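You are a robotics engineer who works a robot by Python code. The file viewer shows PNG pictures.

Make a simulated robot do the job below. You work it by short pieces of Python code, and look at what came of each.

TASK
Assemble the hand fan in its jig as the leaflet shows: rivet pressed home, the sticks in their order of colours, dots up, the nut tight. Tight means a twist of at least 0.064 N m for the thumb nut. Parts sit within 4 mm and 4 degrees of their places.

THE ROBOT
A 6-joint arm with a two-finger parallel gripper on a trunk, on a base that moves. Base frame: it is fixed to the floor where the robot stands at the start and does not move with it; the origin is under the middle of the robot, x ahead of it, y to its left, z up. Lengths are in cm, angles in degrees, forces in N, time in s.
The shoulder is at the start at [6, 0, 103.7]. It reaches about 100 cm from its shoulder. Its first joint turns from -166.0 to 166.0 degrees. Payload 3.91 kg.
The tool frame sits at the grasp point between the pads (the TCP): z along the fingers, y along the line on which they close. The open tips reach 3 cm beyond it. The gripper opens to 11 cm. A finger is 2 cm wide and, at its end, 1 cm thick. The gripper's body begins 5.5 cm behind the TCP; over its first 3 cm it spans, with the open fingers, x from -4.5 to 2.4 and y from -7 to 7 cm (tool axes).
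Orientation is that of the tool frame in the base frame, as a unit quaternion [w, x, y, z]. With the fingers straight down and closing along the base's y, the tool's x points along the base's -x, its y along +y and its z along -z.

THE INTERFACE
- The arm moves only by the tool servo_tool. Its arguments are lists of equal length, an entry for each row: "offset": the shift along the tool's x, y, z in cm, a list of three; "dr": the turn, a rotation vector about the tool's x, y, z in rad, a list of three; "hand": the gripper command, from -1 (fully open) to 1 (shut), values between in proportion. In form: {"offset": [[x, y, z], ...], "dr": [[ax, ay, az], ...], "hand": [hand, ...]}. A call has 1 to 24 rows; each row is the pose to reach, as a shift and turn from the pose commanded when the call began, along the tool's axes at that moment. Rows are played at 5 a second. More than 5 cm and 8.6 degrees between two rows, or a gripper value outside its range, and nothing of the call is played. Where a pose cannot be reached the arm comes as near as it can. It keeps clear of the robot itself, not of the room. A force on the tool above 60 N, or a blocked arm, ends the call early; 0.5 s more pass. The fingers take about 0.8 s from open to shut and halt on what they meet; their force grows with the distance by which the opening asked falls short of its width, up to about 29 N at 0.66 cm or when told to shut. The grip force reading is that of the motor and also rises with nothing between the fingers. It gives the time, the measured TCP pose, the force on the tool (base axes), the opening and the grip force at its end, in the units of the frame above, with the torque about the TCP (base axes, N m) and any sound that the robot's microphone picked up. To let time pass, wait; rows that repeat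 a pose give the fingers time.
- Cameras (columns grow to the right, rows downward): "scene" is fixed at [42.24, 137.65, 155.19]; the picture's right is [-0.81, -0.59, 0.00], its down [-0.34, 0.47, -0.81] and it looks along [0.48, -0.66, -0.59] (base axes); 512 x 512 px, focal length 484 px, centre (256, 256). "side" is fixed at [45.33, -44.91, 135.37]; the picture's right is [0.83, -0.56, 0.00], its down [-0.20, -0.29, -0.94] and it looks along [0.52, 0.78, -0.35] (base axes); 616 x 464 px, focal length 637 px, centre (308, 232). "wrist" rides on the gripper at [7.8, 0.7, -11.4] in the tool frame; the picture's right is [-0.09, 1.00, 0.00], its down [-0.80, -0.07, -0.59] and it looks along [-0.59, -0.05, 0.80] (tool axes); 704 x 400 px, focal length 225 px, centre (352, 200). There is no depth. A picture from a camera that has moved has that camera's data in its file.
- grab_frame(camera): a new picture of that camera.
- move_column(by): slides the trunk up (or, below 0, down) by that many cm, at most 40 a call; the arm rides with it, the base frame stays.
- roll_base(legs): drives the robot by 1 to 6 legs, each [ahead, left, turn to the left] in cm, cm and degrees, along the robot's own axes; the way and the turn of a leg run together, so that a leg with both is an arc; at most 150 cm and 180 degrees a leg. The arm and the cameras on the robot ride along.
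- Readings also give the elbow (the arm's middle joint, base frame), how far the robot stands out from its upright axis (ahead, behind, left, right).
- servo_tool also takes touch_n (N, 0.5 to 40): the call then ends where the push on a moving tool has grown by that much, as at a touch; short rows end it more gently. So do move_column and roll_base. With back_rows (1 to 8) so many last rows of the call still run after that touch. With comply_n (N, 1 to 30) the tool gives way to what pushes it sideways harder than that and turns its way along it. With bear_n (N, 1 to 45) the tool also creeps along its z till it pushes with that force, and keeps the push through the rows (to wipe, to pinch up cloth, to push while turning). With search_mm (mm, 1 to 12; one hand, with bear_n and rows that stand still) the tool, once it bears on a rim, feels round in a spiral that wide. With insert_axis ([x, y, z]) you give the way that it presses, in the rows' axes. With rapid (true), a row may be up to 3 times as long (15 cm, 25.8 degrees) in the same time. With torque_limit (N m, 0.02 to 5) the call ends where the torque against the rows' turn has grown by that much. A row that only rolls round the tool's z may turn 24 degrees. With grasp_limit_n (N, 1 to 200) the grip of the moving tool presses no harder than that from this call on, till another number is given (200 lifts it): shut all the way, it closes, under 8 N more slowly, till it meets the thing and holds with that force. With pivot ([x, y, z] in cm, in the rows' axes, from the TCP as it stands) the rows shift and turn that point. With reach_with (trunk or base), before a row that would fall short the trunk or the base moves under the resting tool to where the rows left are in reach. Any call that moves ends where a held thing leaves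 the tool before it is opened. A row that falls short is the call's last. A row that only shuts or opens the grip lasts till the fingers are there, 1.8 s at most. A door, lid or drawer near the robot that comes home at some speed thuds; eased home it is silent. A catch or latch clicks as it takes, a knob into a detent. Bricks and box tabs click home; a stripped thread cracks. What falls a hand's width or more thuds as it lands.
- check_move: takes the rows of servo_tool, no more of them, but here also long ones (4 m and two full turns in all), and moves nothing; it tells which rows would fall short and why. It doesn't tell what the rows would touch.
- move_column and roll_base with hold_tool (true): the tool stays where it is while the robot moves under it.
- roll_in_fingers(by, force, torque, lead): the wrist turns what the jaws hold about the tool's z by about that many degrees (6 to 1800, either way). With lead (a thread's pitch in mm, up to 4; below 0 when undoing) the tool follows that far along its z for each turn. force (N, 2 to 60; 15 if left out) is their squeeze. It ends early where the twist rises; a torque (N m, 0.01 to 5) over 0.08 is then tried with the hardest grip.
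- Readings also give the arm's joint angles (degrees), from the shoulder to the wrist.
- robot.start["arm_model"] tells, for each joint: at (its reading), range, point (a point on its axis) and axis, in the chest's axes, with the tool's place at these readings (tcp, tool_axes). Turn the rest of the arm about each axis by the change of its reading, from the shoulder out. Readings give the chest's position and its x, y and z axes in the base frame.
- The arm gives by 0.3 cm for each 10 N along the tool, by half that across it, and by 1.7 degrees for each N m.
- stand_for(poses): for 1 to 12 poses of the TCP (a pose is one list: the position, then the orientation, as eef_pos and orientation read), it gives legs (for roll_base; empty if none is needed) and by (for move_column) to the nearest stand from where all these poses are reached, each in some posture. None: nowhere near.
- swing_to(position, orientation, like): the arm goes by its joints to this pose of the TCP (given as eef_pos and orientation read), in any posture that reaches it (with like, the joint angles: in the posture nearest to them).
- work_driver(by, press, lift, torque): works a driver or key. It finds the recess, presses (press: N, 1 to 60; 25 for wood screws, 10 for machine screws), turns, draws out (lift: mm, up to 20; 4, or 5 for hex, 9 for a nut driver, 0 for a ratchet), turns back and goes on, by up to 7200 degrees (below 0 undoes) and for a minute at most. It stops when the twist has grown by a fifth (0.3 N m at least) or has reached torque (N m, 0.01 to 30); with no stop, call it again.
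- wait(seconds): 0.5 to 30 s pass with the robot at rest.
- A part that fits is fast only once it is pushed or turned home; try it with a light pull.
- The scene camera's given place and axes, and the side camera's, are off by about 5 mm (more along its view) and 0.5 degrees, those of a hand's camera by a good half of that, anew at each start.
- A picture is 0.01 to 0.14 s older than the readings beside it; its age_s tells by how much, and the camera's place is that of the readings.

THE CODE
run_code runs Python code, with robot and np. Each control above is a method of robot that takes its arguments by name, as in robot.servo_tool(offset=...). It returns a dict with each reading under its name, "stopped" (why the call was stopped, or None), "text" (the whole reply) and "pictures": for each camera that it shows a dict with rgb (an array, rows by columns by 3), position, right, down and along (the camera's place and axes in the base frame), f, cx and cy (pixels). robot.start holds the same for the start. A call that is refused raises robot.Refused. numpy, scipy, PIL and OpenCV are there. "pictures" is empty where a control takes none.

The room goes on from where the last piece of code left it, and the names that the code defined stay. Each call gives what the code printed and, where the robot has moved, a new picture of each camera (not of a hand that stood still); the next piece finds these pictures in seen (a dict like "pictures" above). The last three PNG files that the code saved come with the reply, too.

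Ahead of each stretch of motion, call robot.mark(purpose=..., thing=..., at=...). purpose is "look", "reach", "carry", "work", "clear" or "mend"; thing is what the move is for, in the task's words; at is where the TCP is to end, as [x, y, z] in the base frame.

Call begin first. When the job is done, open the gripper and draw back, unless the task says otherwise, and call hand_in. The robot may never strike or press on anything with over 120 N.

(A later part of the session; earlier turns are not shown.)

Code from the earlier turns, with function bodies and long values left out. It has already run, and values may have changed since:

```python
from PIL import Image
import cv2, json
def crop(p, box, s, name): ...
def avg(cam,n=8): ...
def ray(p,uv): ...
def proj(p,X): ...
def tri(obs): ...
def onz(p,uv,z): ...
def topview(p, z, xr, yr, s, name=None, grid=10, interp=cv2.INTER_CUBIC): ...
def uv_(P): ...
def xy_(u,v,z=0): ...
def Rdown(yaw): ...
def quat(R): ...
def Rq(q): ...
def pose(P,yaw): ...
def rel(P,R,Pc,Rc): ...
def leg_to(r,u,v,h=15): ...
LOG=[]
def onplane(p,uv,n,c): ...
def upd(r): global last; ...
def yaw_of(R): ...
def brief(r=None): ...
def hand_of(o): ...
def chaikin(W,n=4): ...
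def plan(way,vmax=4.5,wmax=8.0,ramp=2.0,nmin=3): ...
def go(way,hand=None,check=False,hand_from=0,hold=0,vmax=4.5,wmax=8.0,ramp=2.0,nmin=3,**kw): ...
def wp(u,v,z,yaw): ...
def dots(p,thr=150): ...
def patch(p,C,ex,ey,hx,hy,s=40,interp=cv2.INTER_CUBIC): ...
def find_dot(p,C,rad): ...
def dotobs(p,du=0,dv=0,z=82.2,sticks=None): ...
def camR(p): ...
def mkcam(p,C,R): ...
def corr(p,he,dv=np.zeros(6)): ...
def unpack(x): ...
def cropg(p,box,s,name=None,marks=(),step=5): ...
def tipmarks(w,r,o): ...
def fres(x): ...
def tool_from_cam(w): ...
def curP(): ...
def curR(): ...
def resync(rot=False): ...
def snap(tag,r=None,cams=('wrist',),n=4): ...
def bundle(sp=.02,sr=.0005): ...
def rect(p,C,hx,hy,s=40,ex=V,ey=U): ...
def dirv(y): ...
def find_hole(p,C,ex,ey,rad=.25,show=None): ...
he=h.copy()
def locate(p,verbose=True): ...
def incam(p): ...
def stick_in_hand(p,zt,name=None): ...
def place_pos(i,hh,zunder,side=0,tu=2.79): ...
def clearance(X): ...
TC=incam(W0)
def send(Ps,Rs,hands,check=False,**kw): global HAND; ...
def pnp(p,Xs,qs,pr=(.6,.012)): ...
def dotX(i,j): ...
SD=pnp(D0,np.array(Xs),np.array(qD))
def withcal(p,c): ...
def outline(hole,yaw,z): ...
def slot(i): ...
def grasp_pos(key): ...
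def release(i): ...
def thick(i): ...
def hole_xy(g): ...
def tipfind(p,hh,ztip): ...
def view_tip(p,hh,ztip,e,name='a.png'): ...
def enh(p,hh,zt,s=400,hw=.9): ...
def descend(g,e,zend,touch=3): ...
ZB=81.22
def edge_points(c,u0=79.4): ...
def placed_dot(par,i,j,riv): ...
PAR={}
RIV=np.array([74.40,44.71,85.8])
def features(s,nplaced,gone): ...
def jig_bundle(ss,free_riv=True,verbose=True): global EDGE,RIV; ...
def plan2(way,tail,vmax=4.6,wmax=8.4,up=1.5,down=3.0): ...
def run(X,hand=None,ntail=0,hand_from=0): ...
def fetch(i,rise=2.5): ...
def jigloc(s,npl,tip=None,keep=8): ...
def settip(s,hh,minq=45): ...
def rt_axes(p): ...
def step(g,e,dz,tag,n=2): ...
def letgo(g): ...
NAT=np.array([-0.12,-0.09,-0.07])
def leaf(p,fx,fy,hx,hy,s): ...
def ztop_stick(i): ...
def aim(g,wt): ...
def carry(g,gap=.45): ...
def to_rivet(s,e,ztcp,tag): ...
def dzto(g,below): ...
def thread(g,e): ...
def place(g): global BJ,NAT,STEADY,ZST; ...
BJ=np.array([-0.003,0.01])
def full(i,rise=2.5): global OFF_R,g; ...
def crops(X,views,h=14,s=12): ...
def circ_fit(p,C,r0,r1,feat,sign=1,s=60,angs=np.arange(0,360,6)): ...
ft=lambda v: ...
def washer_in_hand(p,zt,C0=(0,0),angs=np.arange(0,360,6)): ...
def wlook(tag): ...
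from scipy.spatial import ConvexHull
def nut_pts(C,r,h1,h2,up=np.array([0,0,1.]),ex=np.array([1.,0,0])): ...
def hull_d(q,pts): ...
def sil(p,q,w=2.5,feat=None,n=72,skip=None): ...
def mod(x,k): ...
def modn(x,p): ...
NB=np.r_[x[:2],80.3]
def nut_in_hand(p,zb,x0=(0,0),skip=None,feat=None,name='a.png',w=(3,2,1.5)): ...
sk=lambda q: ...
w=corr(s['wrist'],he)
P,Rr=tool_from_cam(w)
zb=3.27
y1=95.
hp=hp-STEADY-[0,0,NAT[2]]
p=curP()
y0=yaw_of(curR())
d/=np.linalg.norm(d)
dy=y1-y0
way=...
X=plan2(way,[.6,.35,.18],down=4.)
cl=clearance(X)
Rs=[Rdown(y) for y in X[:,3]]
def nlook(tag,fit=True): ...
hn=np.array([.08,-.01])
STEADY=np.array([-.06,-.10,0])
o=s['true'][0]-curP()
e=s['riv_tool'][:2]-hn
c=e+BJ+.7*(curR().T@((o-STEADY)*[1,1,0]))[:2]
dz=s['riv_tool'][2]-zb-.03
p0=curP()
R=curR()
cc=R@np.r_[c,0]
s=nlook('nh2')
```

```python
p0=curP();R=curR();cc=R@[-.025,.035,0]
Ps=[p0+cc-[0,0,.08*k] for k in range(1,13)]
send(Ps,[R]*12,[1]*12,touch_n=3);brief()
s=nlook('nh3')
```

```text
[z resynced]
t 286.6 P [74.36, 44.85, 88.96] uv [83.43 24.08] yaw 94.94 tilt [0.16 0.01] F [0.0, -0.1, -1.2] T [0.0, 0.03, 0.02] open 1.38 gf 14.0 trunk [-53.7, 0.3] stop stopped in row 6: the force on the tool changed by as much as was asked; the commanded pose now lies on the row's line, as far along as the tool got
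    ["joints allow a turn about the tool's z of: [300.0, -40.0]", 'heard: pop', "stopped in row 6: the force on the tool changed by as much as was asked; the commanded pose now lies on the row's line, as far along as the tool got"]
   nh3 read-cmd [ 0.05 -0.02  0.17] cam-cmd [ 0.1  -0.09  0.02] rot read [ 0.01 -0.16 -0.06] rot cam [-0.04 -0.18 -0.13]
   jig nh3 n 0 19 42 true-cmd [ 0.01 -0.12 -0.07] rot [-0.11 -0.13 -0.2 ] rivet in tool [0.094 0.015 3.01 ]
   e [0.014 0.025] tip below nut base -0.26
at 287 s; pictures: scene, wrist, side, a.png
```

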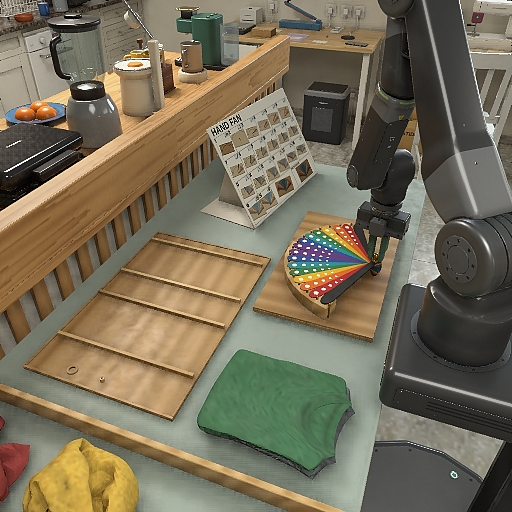

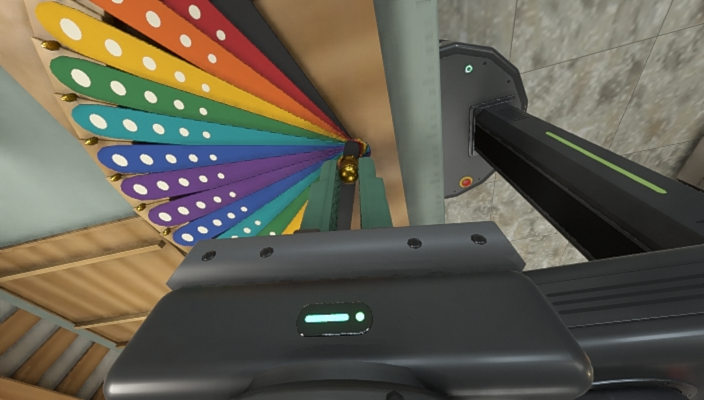

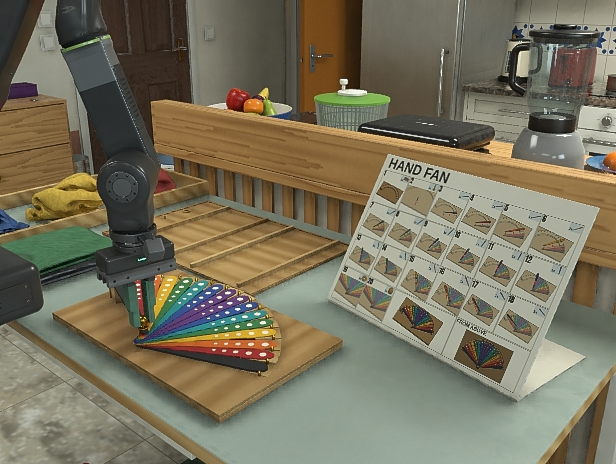

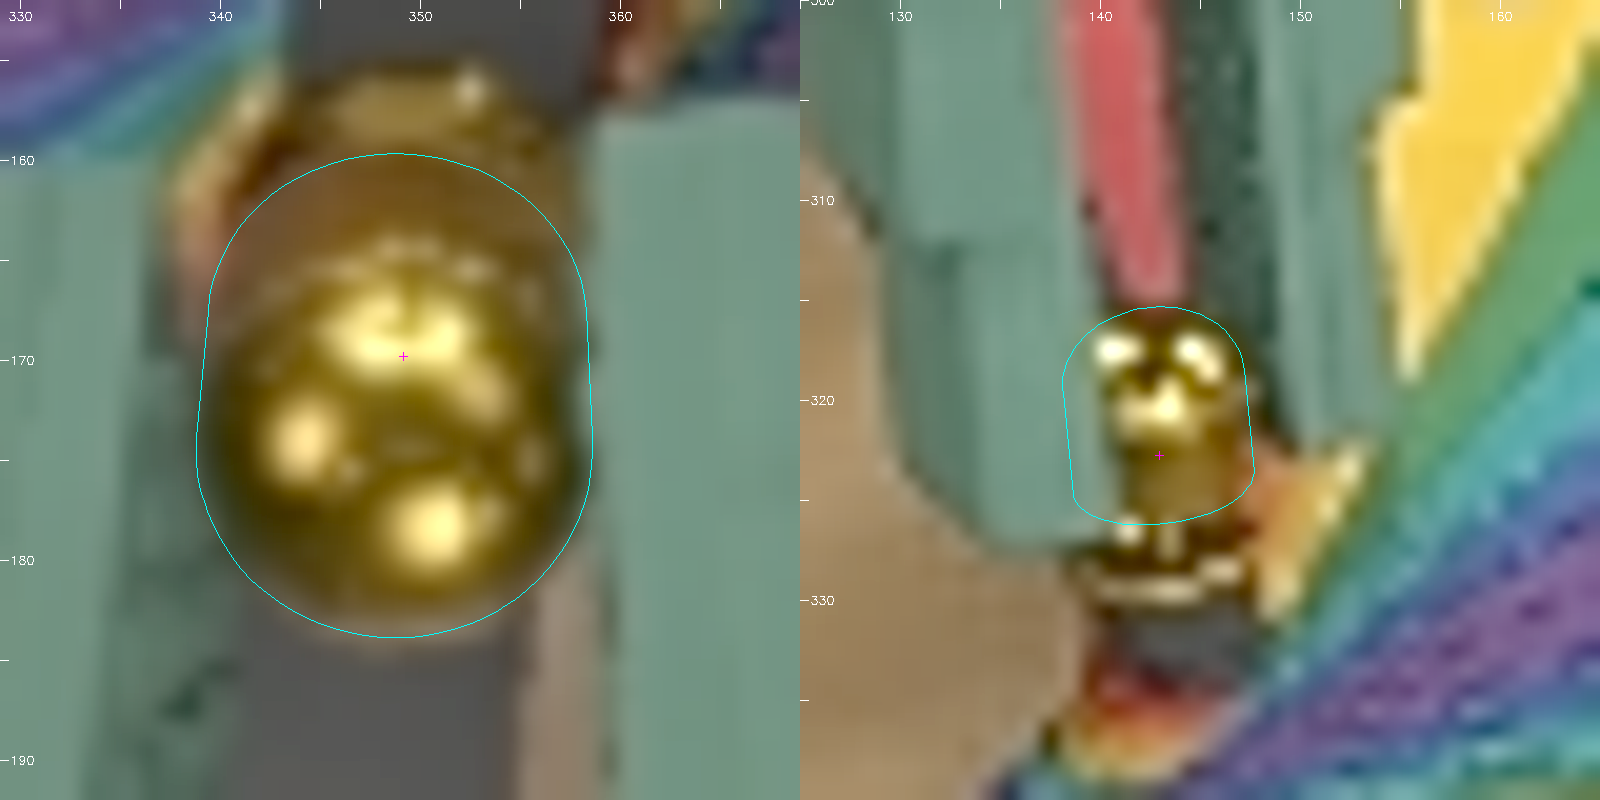

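```python
p0=curP();R=curR()
robot.mark(purpose='mend',thing='rivet',at=(p0-[0,0,.1]).tolist())
Ps=[p0-[0,0,d] for d in (.1,.2,.3,.3,.3)]
send(Ps,[R]*5,[1]*5);brief()
s=nlook('nh4')
```

```text
t 287.6 P [74.19, 44.79, 88.71] uv [83.25 24.06] yaw 94.94 tilt [ 0.25 -0.07] F [-0.7, 0.2, 5.9] T [0.0, -0.01, -0.03] open 1.38 gf 13.8 trunk [-53.7, 0.3] stop None
    ['mean force: [-0.07, -0.15, 6.24]', "joints allow a turn about the tool's z of: [300.0, -40.0]"]
   nh4 read-cmd [-0.12 -0.08  0.22] cam-cmd [-0.09 -0.12  0.23] rot read [-0.07 -0.25 -0.06] rot cam [-0.23 -0.32 -0.15]
   jig nh4 n 0 19 42 true-cmd [ 0.01 -0.12  0.16] rot [-0.2  -0.15 -0.21] rivet in tool [0.094 0.018 2.944]
   e [0.014 0.028] tip below nut base -0.33
at 288 s; pictures: scene, wrist, side, a.png
```

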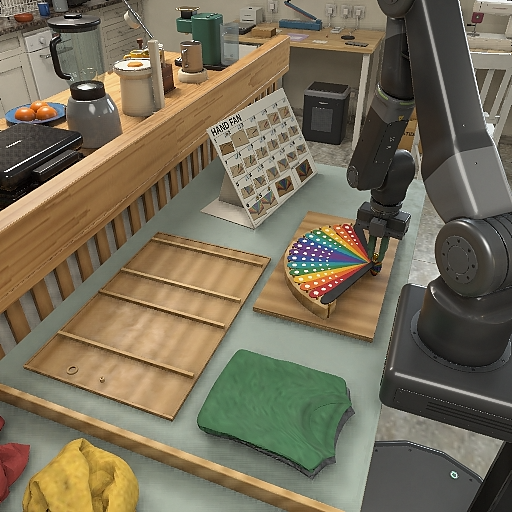

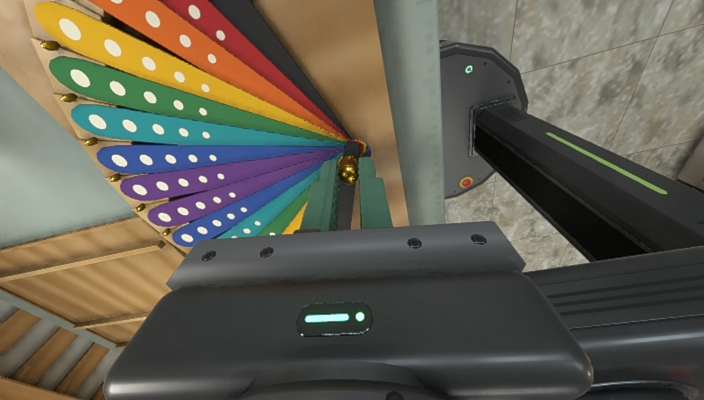

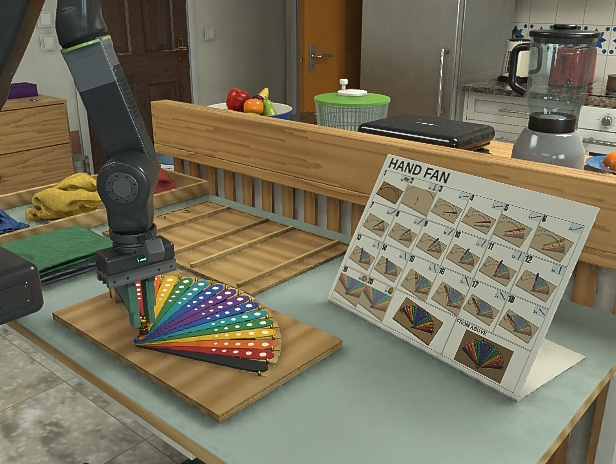

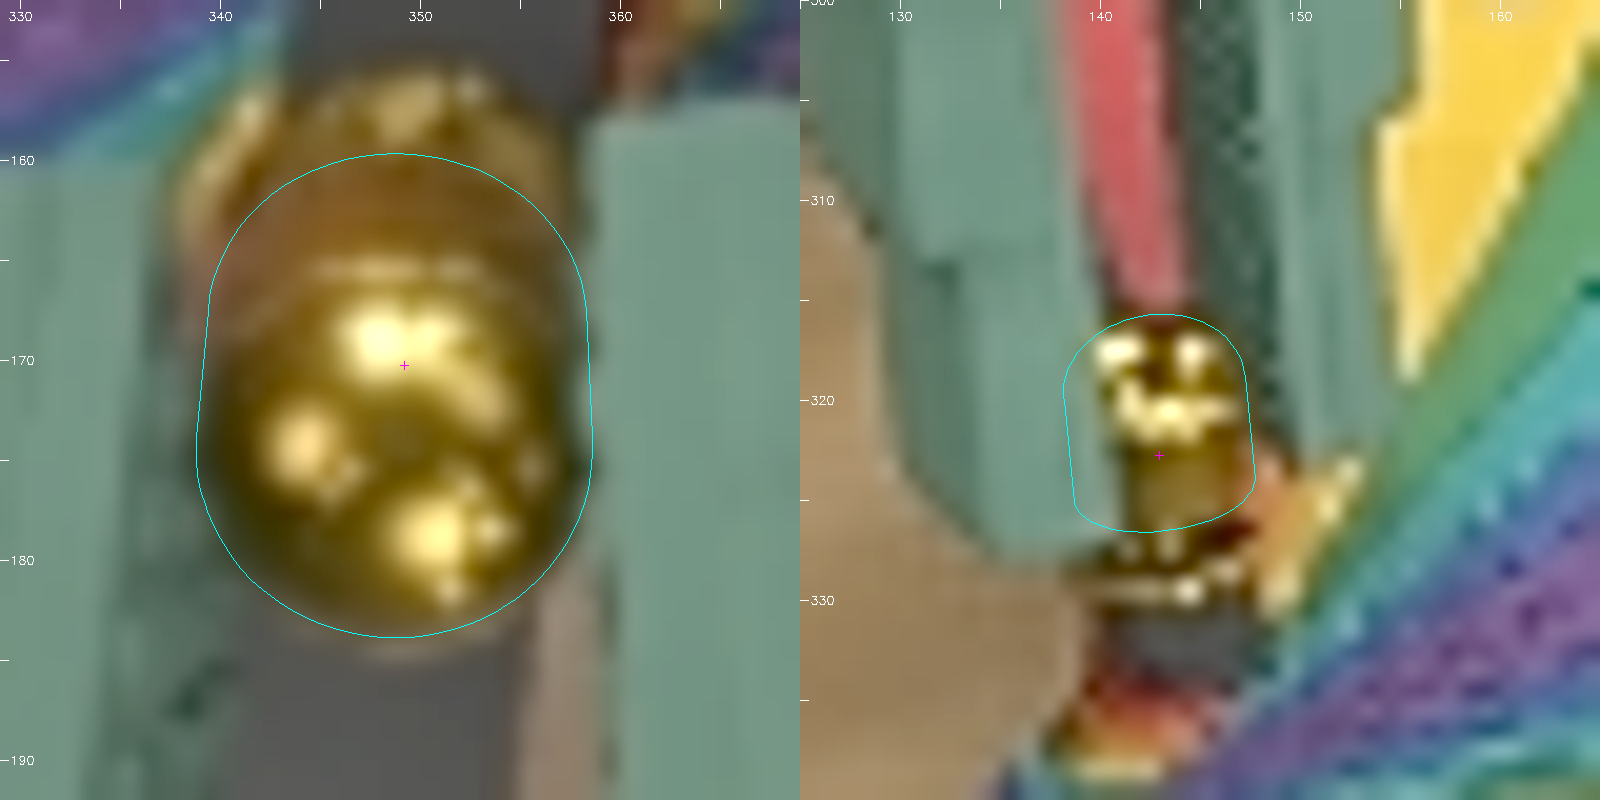

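```python
p0=curP();R=curR()
Ps=[p0-[0,0,d] for d in (.05,.15,.3,.3,.3)]
send(Ps,[R]*5,[1]*5,grasp_limit_n=200);brief()
s=nlook('nh5')
```

```text
t 288.8 P [74.24, 44.78, 88.71] uv [83.3  24.04] yaw 94.94 tilt [ 0.25 -0.07] F [-1.0, 0.7, 13.7] T [-0.04, -0.03, -0.01] open 1.34 gf 29.4 trunk [-53.7, 0.3] stop None
    ['mean force: [-0.55, -0.34, 13.69]', "joints allow a turn about the tool's z of: [300.0, -40.0]"]
   nh5 read-cmd [-0.07 -0.09  0.52] cam-cmd [0.08 0.08 0.42] rot read [-0.07 -0.25 -0.06] rot cam [-0.3  -0.25 -0.15]
   jig nh5 n 0 19 42 true-cmd [ 0.04 -0.04  0.41] rot [-0.31 -0.14 -0.15] rivet in tool [0.169 0.05  2.891]
   e [0.089 0.06 ] tip below nut base -0.38
at 289 s; pictures: scene, wrist, side, a.png
```

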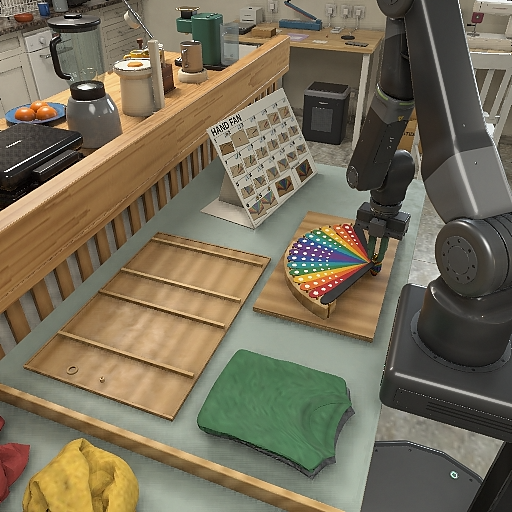

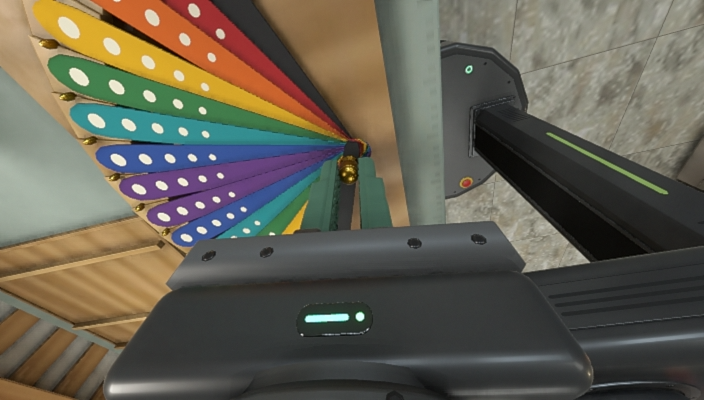

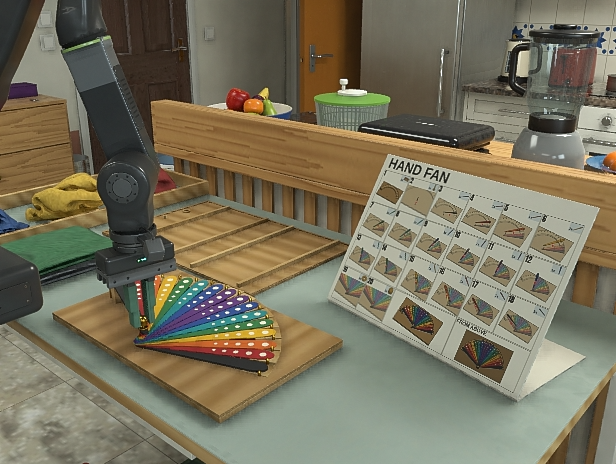

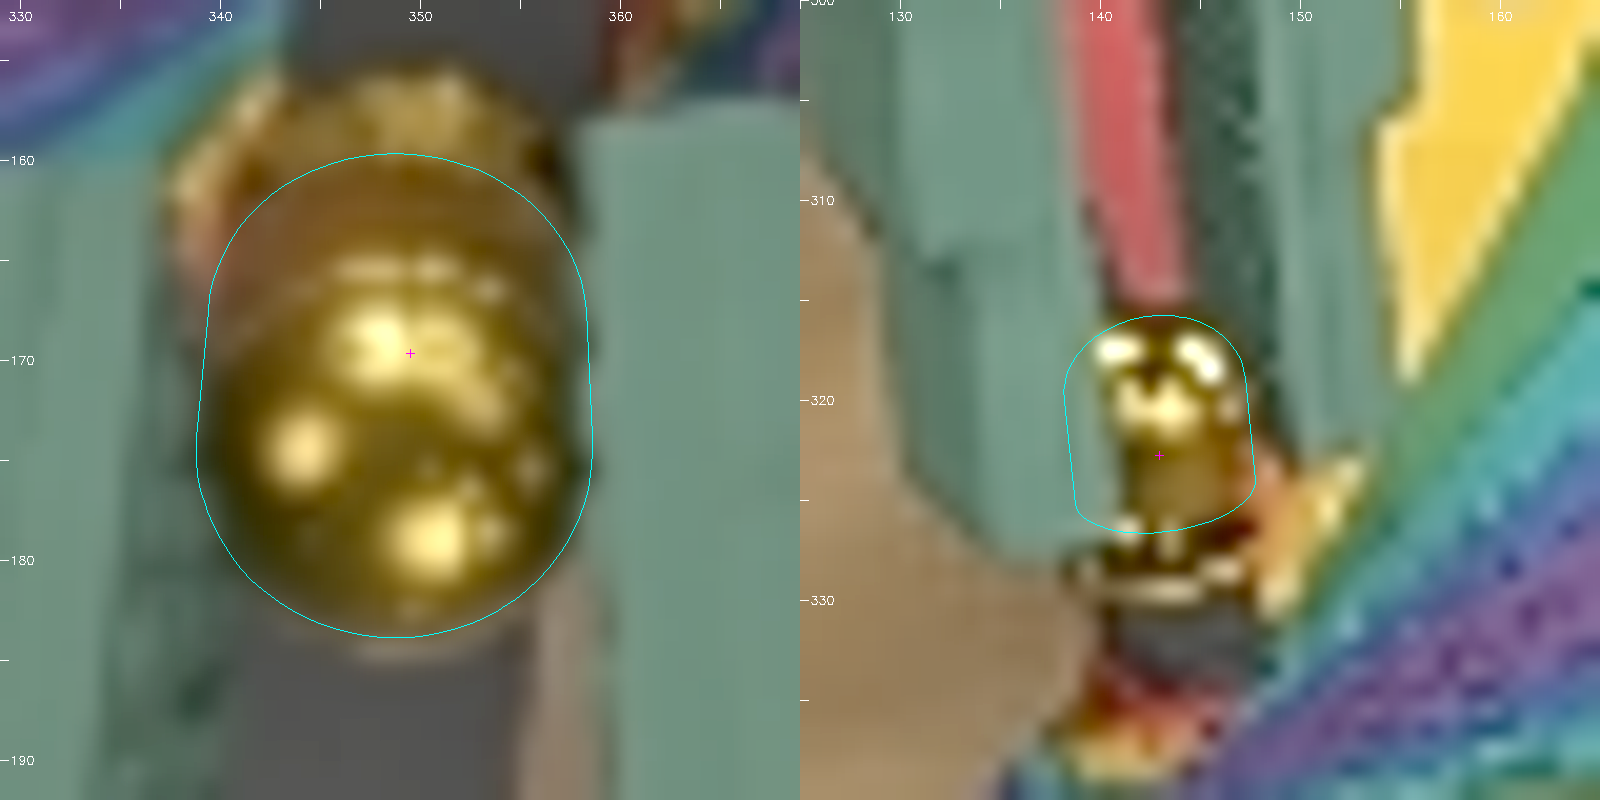

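```python
for d in LOG:
    t=d['r'].get('text','')
    if 'heard' in t or np.linalg.norm(d['r'].get('force',[0,0,0]))>3: print(d['tag'],d['r']['time_s'],d['r']['force'],d['r']['opening'],[l for l in t.split('\n') if 'heard' in l or 'mean' in l or 'stopped' in l], d.get('riv_tool'))
T={d['tag']:d for d in LOG}
a=cropg(T['wopen']['side'],(100,265,295,385),6);b=cropg(T['nh5']['side'],(100,265,295,385),6)
Image.fromarray(np.vstack([a,b])).save('a.png')
ims=[cropg(T[k]['side'],(128,312,160,350),11) for k in ('wopen','nh2','nh3','nh4','nh5')]
ims2=[cropg(T[k]['wrist'],(330,135,378,192),11*32/48) for k in ('wopen','nh2','nh3','nh4','nh5')]
Image.fromarray(np.vstack([np.hstack(ims),np.hstack([cv2.resize(i,(352,418)) for i in ims2])])).save('b.png')
print({k:v.round(2) for k,v in PAR.items()})
```

```text
s9 25.1 [-1.3, 1.6, 2.5] 0.33 ['mean force: [0.26, -0.92, 10.4]', 'heard: snap', 'stopped in row 6: it sank and bears again, or is held from two sides; the commanded pose is now the measured one'] None
s10 25.8 [-2.5, -2.0, -5.2] 0.33 ['mean force: [-2.84, -2.29, -4.78]'] None
d1 53.4 [-0.5, 0.7, 0.3] 1.59 ['heard: pop', "stopped in row 13: the force on the tool changed by as much as was asked; the commanded pose now lies on the row's line, as far along as the tool got"] [ 5.792  0.014 -0.789]
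mend2 58.5 [-1.1, -0.2, 16.7] 0.29 [] [-0.086 -0.025  0.572]
h2d 72.2 [-0.1, -0.9, -0.3] 1.55 ['heard: pop'] [5.878 0.033 0.905]
t8 150.0 [0.3, -0.3, -1.2] 1.58 ['heard: pop'] [5.714 0.02  2.312]
wh3 264.8 [0.6, 0.8, 0.1] 1.43 ['heard: pop'] [-0.105 -0.036  2.501]
wp 267.4 [1.1, -0.7, 11.3] 0.3 [] [-0.141  0.02   2.688]
nh3 286.6 [0.0, -0.1, -1.2] 1.38 ['heard: pop', "stopped in row 6: the force on the tool changed by as much as was asked; the commanded pose now lies on the row's line, as far along as the tool got"] [0.096 0.014 3.007]
nh4 287.6 [-0.7, 0.2, 5.9] 1.38 ['mean force: [-0.07, -0.15, 6.24]'] [0.096 0.018 2.942]
nh5 288.8 [-1.0, 0.7, 13.7] 1.34 ['mean force: [-0.55, -0.34, 13.69]'] [0.169 0.05  2.891]
{1: array([ 0.03, -0.01, -0.07,  0.03,  0.01]), 2: array([-0.01,  0.07, -1.25,  0.03,  0.01]), 3: array([-0.04,  0.02,  0.35,  0.01,  0.03]), 4: array([ 0.02, -0.03,  0.02,  0.03,  0.03]), 5: array([-0.01, -0.  , -0.21,  0.04,  0.03]), 6: array([-0.05,  0.  ,  0.15,  0.02,  0.05]), 7: array([-0.05, -0.  , -0.48,  0.02,  0.06]), 8: array([-0.06,  0.  ,  0.01,  0.01,  0.08]), 9: array([-0.04, -0.02, -0.29, -0.  ,  0.1 ]), 10: array([-0.02,  0.01, -0.13,  0.03,  0.02]), 11: array([-0.  , -0.  , -0.  , -0.01, -0.  ]), 12: array([ 0.01, -0.  , -0.2 ,  0.01,  0.  ]), 13: array([ 0.01,  0.01, -0.34,  0.02,  0.  ]), 14: array([ 0.  ,  0.  , -0.05,  0.01,  0.  ])}
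at 289 s; pictures: a.png, b.png
```

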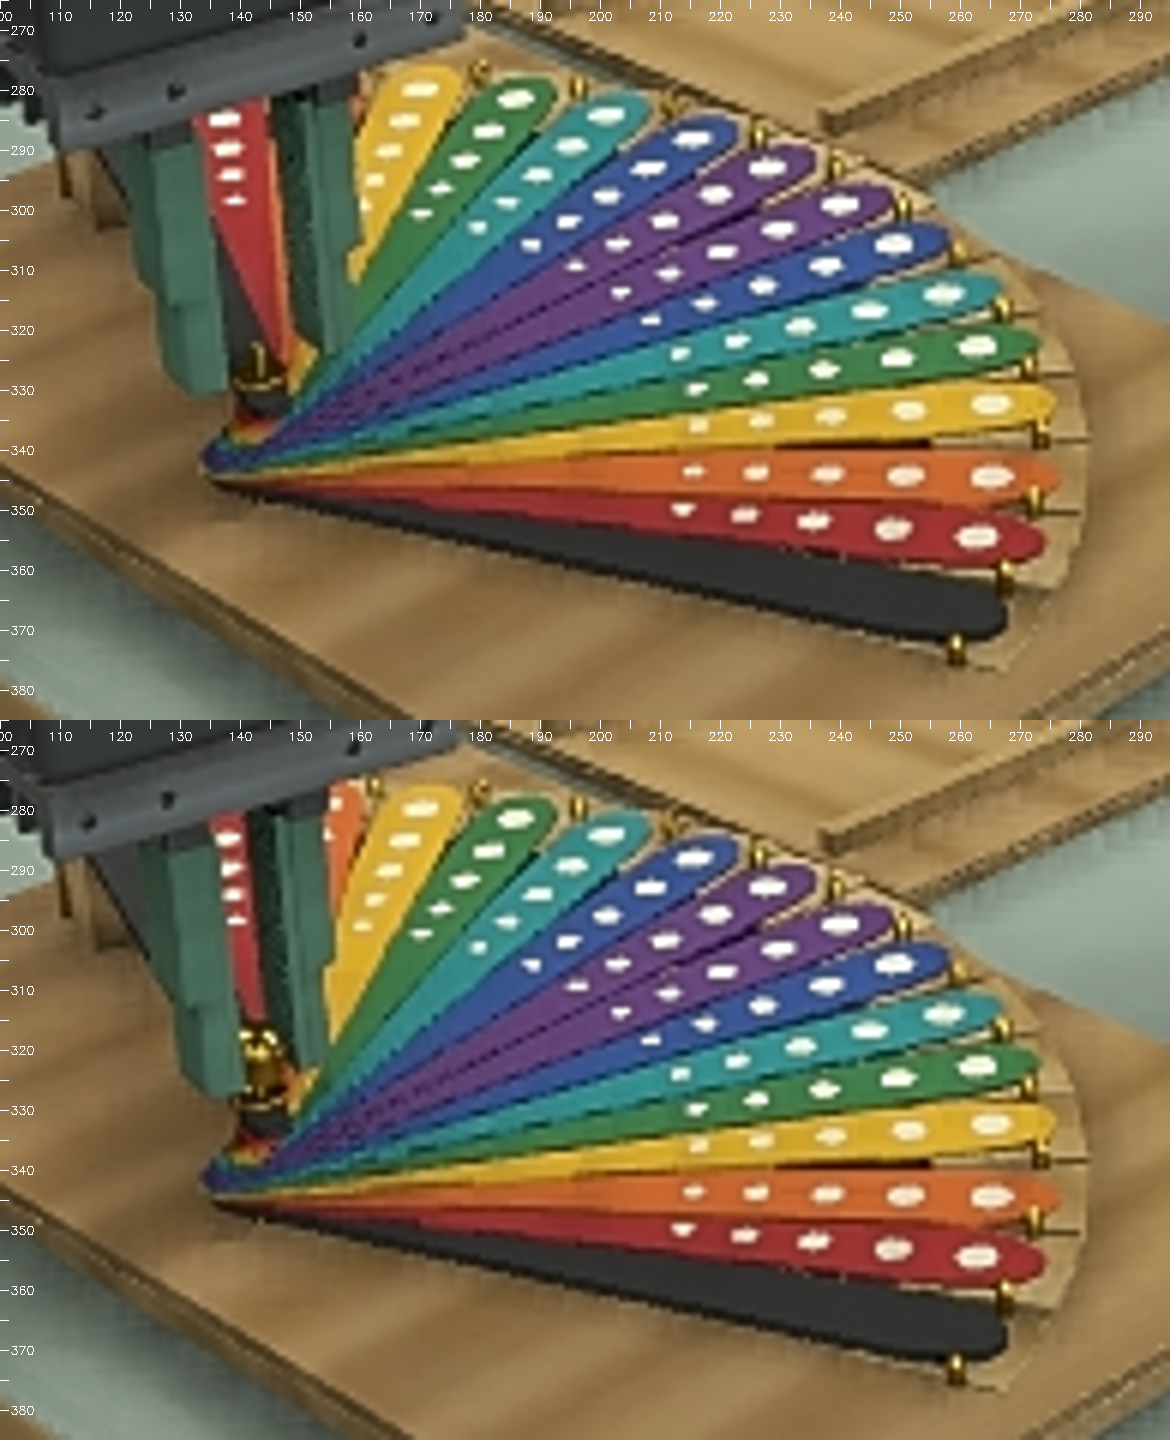

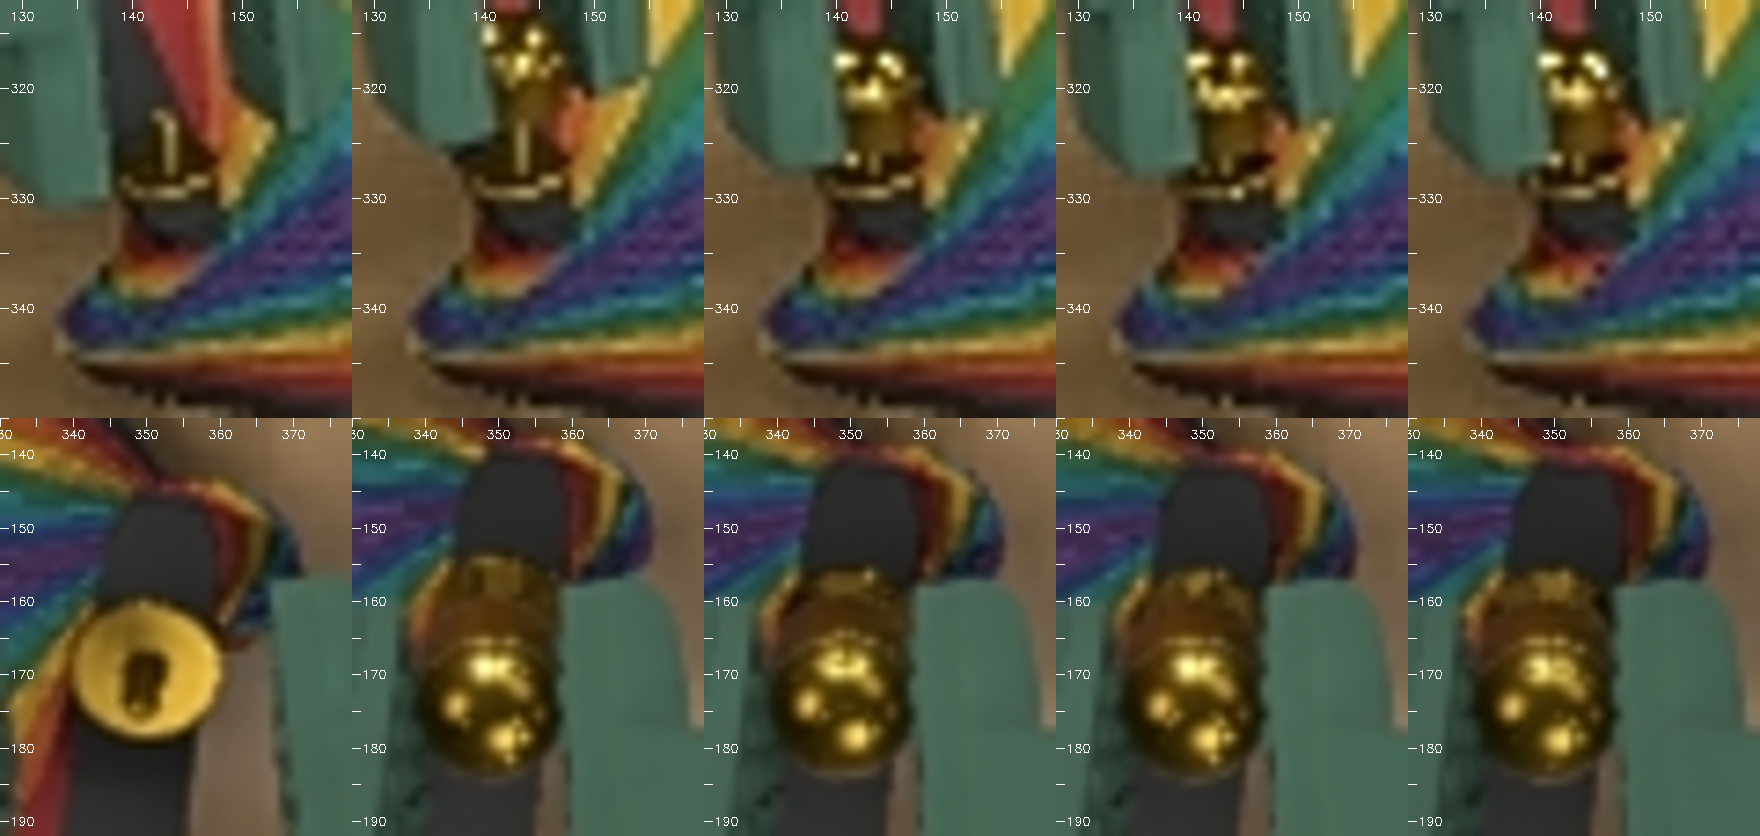

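```python
p0=curP();R=curR();cc=R@[.10,.05,0]
Ps=[p0+cc*f-[0,0,d] for f,d in ((.6,.05),(.8,.2),(1,.35),(1,.35),(1,.35))]
send(Ps,[R]*5,[1]*5);brief()
s=nlook('nh6')
```

```text
t 289.9 P [74.23, 44.84, 88.49] uv [83.31 24.1 ] yaw 94.94 tilt [ 0.33 -0.15] F [-0.3, -0.4, 14.4] T [-0.01, -0.02, -0.01] open 1.34 gf 28.6 trunk [-53.7, 0.3] stop None
    ['mean force: [-0.4, 0.18, 13.92]', "joints allow a turn about the tool's z of: [300.0, -40.0]"]
   nh6 read-cmd [-0.04  0.08  0.65] cam-cmd [ 0.09 -0.11  0.63] rot read [-0.15 -0.33 -0.06] rot cam [-0.33 -0.37 -0.16]
   jig nh6 n 0 18 41 true-cmd [ 0.05 -0.03  0.47] rot [-0.32 -0.23 -0.18] rivet in tool [0.076 0.017 2.596]
   e [-0.004  0.027] tip below nut base -0.67
at 290 s; pictures: scene, wrist, side, a.png
```

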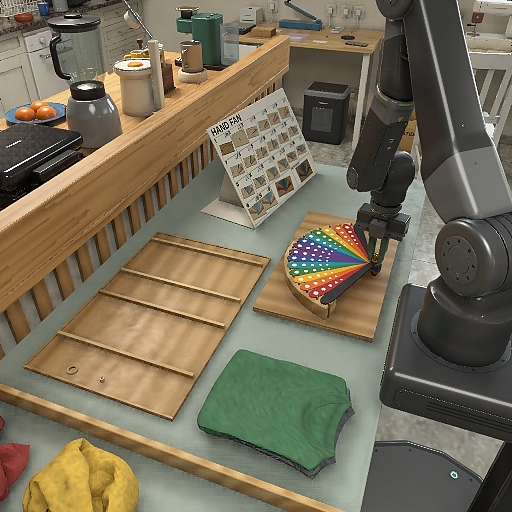

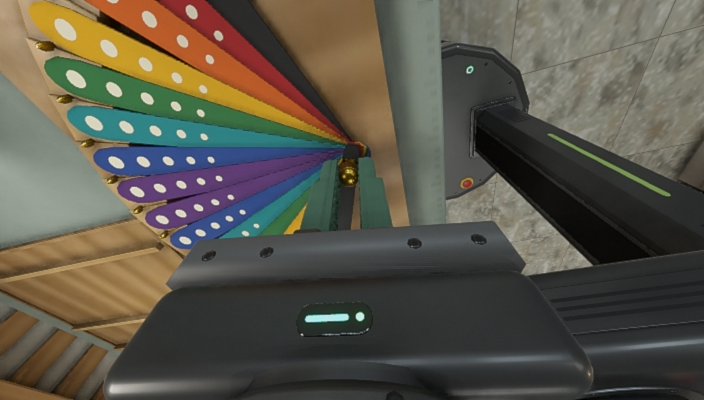

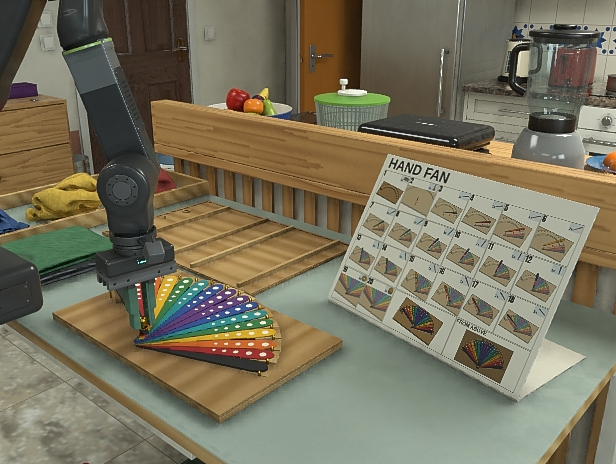

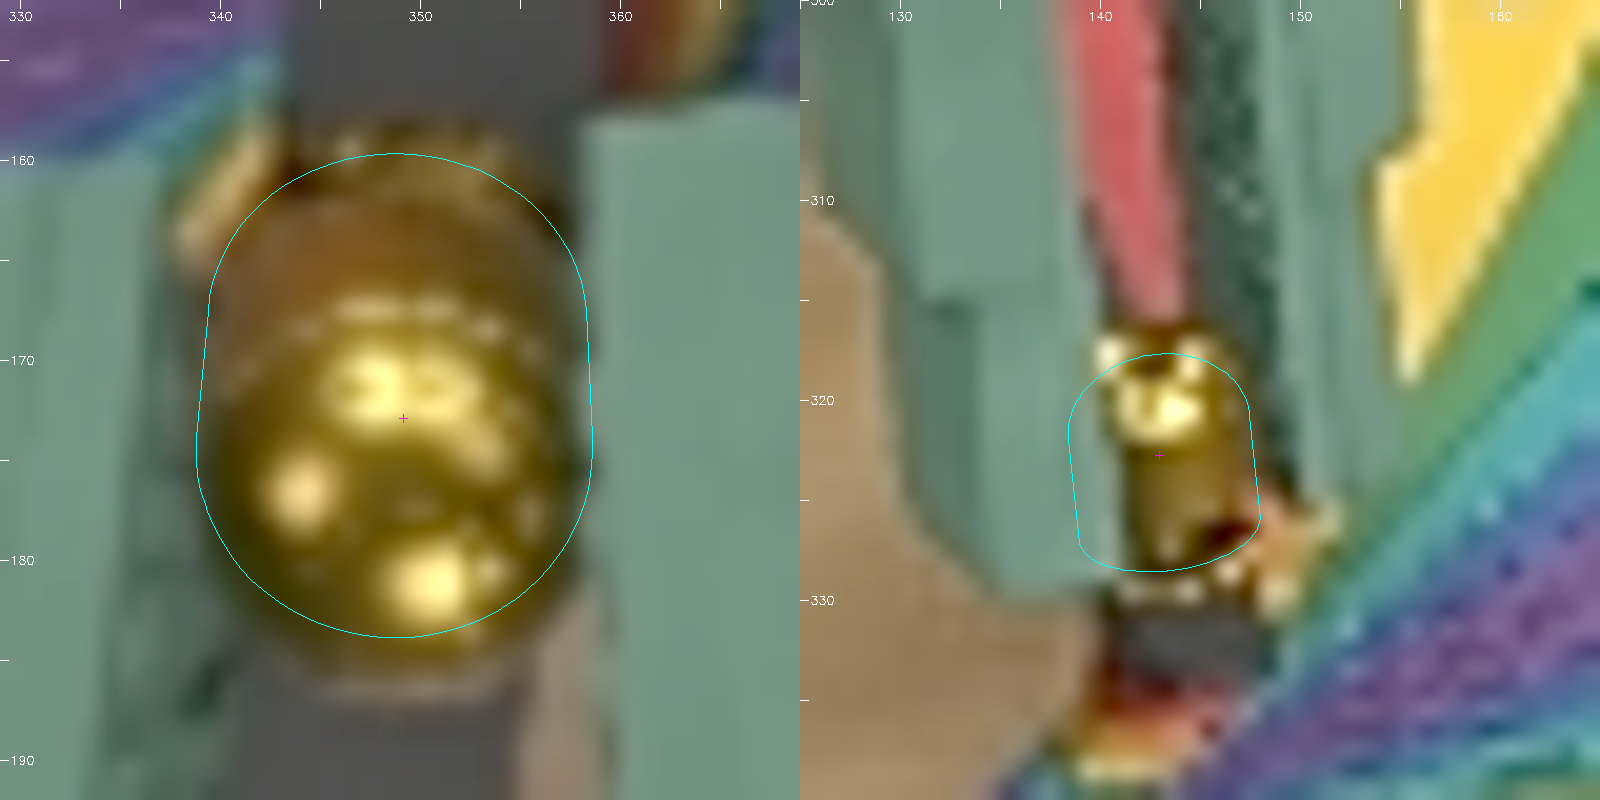

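```python
for k in ('s8','s9','s10','s11'):
    if k in T: print(k,T[k]['r']['text'],'\n',T[k].keys())
import linecache
ks=[k for k in linecache.cache if k.startswith('<') or 'code' in k.lower() or 'cell' in k.lower()]
print(len(ks),ks[:5])
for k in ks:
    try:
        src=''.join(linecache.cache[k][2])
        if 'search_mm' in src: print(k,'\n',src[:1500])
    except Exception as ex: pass
print([d['tag'] for d in LOG][:30])
```

```text
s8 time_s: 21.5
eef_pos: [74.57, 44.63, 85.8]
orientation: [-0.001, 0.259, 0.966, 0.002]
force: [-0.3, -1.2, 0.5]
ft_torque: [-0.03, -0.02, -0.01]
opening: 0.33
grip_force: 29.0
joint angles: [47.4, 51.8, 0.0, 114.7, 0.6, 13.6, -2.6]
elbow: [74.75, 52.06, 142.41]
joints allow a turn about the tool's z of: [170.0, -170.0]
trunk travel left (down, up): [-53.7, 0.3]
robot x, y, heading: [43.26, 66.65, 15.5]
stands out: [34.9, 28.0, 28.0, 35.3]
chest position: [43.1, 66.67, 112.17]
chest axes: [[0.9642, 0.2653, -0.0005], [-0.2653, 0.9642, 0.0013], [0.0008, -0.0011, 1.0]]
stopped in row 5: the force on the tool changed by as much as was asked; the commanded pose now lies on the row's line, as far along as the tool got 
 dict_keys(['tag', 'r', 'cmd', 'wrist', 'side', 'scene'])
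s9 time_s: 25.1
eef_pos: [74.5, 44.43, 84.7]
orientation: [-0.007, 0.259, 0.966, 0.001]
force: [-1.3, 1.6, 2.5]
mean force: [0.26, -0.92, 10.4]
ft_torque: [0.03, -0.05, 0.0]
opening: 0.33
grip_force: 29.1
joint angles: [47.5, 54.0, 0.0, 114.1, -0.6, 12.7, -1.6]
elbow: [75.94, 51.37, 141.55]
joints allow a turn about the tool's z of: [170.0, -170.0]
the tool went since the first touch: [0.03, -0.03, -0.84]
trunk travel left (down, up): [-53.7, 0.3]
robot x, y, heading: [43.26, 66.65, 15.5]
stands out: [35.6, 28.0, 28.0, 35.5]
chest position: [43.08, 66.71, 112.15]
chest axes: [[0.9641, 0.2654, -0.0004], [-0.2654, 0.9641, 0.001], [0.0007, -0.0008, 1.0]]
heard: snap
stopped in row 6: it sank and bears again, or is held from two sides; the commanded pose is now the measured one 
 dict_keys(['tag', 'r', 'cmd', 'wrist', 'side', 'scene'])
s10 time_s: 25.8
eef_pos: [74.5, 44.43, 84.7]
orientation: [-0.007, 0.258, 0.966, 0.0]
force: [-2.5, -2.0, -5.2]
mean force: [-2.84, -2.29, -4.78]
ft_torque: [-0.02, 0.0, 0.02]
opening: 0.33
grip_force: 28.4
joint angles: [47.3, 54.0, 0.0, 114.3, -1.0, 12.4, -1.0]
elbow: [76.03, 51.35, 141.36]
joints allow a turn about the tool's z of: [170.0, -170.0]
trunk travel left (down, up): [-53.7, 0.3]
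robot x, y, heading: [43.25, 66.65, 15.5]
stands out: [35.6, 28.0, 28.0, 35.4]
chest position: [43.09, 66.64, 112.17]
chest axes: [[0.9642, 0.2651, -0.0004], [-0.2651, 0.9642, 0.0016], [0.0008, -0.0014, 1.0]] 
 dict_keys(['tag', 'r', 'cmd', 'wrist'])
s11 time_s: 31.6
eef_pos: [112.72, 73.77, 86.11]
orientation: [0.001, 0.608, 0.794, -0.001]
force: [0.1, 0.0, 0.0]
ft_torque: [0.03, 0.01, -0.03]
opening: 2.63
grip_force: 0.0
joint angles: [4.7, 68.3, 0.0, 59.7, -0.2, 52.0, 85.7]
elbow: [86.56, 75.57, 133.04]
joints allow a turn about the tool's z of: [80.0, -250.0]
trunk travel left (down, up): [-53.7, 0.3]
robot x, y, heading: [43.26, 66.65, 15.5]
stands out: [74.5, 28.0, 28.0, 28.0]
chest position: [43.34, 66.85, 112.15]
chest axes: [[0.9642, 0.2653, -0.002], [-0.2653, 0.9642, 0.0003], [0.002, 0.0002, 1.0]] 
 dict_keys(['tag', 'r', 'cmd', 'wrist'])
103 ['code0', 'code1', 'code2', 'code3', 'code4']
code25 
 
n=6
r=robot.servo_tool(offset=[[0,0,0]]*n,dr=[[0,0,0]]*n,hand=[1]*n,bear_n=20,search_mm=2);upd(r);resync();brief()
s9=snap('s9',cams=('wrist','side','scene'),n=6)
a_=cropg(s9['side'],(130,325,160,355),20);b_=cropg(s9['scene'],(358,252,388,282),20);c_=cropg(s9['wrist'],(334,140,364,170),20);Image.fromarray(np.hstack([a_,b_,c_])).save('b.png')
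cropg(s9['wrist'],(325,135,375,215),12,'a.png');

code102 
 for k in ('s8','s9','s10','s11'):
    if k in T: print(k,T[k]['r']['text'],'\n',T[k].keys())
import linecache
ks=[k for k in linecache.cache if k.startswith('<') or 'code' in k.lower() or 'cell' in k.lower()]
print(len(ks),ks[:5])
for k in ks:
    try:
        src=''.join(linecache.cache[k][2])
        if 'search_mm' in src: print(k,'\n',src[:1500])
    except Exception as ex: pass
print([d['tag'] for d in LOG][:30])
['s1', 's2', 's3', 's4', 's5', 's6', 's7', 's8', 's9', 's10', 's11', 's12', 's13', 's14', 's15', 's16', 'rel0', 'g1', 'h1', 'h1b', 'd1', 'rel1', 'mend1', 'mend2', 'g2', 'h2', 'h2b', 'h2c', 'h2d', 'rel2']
at 290 s; pictures: none, as the robot has not moved
```

```python
out=[]
for k in ('s6','s7','s8','s9','s14','s15','s16','mend1'):
    if k not in T: continue
    c=corr(T[k]['wrist'],he);q=proj(c,[RIV[0],RIV[1],ZB+.1]);b=(int(q[0])-22,int(q[1])-22,int(q[0])+22,int(q[1])+22)
    im=cropg(c,b,9,marks=[q]);cv2.putText(im,k,(40,380),0,.7,(255,255,0),2);out.append(im)
while len(out)%4: out.append(np.zeros_like(out[0]))
Image.fromarray(np.vstack([np.hstack(out[k:k+4]) for k in range(0,len(out),4)])).save('a.png')
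out=[]
for k in [d['tag'] for d in LOG if 'side' in d][:12]:
    im=cropg(T[k]['side'],(130,335,160,357),12);cv2.putText(im,k,(40,250),0,.7,(255,255,0),2);out.append(im)
while len(out)%4: out.append(np.zeros_like(out[0]))
Image.fromarray(np.vstack([np.hstack(out[k:k+4]) for k in range(0,len(out),4)])).save('b.png')
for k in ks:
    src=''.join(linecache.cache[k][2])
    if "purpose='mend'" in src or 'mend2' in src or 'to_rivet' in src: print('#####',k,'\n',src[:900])
```

```text
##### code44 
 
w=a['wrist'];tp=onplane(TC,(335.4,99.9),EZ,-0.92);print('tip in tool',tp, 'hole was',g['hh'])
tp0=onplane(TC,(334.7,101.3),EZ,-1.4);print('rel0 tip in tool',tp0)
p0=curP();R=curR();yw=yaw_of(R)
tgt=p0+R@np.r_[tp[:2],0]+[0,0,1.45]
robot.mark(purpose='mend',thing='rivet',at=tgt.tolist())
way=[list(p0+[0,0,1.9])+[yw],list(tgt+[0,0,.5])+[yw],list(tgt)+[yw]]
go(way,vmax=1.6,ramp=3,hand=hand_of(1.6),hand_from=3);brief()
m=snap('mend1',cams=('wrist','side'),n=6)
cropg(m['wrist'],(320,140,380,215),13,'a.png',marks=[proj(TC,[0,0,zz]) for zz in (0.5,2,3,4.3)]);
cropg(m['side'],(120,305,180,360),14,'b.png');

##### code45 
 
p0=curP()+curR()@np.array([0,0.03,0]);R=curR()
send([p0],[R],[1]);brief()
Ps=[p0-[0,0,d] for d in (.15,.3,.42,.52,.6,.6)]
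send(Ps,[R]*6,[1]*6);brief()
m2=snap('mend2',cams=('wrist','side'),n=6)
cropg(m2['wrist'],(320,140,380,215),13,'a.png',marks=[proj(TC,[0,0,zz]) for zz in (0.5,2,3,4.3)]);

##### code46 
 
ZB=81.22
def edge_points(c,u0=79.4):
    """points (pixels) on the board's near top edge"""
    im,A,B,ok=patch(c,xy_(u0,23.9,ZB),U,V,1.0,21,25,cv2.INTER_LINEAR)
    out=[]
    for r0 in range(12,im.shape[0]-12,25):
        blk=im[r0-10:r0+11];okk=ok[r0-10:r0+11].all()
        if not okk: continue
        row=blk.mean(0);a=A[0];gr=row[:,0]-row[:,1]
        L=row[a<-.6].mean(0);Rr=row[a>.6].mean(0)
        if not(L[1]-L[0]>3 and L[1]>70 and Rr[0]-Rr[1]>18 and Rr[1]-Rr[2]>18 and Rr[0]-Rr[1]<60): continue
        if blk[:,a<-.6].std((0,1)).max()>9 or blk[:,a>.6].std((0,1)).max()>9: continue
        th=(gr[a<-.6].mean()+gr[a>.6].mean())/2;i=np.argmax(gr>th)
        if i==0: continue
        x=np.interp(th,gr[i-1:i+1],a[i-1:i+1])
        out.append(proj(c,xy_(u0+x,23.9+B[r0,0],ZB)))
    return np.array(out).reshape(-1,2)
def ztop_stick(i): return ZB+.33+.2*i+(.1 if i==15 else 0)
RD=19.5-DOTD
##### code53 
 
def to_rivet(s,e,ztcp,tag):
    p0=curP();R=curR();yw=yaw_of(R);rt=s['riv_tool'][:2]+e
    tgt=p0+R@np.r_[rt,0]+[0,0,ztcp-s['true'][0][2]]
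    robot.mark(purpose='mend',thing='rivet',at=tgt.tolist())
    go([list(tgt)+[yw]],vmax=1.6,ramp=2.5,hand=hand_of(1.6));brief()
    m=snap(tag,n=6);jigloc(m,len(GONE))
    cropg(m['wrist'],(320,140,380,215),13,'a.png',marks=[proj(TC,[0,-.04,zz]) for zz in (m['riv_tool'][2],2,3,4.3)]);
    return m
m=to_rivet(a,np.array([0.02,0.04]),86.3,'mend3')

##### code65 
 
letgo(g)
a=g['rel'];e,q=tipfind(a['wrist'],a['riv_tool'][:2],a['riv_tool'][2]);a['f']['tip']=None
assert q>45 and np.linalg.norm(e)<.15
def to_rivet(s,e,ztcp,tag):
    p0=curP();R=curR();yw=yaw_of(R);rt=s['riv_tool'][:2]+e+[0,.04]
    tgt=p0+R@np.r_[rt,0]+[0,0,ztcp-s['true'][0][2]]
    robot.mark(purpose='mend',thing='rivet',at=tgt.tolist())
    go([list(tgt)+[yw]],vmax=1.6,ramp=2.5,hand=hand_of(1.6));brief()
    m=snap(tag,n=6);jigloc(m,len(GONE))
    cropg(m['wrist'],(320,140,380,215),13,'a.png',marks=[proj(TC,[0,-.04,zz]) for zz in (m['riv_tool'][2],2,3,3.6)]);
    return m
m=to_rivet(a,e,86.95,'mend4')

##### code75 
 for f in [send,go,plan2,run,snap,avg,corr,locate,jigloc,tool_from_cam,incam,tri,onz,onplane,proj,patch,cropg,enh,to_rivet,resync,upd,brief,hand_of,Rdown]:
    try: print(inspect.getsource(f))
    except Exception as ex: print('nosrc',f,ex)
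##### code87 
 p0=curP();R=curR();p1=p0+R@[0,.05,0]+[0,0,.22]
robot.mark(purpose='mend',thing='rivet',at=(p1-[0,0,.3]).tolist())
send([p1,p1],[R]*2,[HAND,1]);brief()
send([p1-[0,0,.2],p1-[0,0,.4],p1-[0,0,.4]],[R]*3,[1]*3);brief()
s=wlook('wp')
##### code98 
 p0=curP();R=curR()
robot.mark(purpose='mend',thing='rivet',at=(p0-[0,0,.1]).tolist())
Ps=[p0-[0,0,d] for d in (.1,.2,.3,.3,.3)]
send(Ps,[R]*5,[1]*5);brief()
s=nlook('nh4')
at 290 s; pictures: a.png, b.png
```

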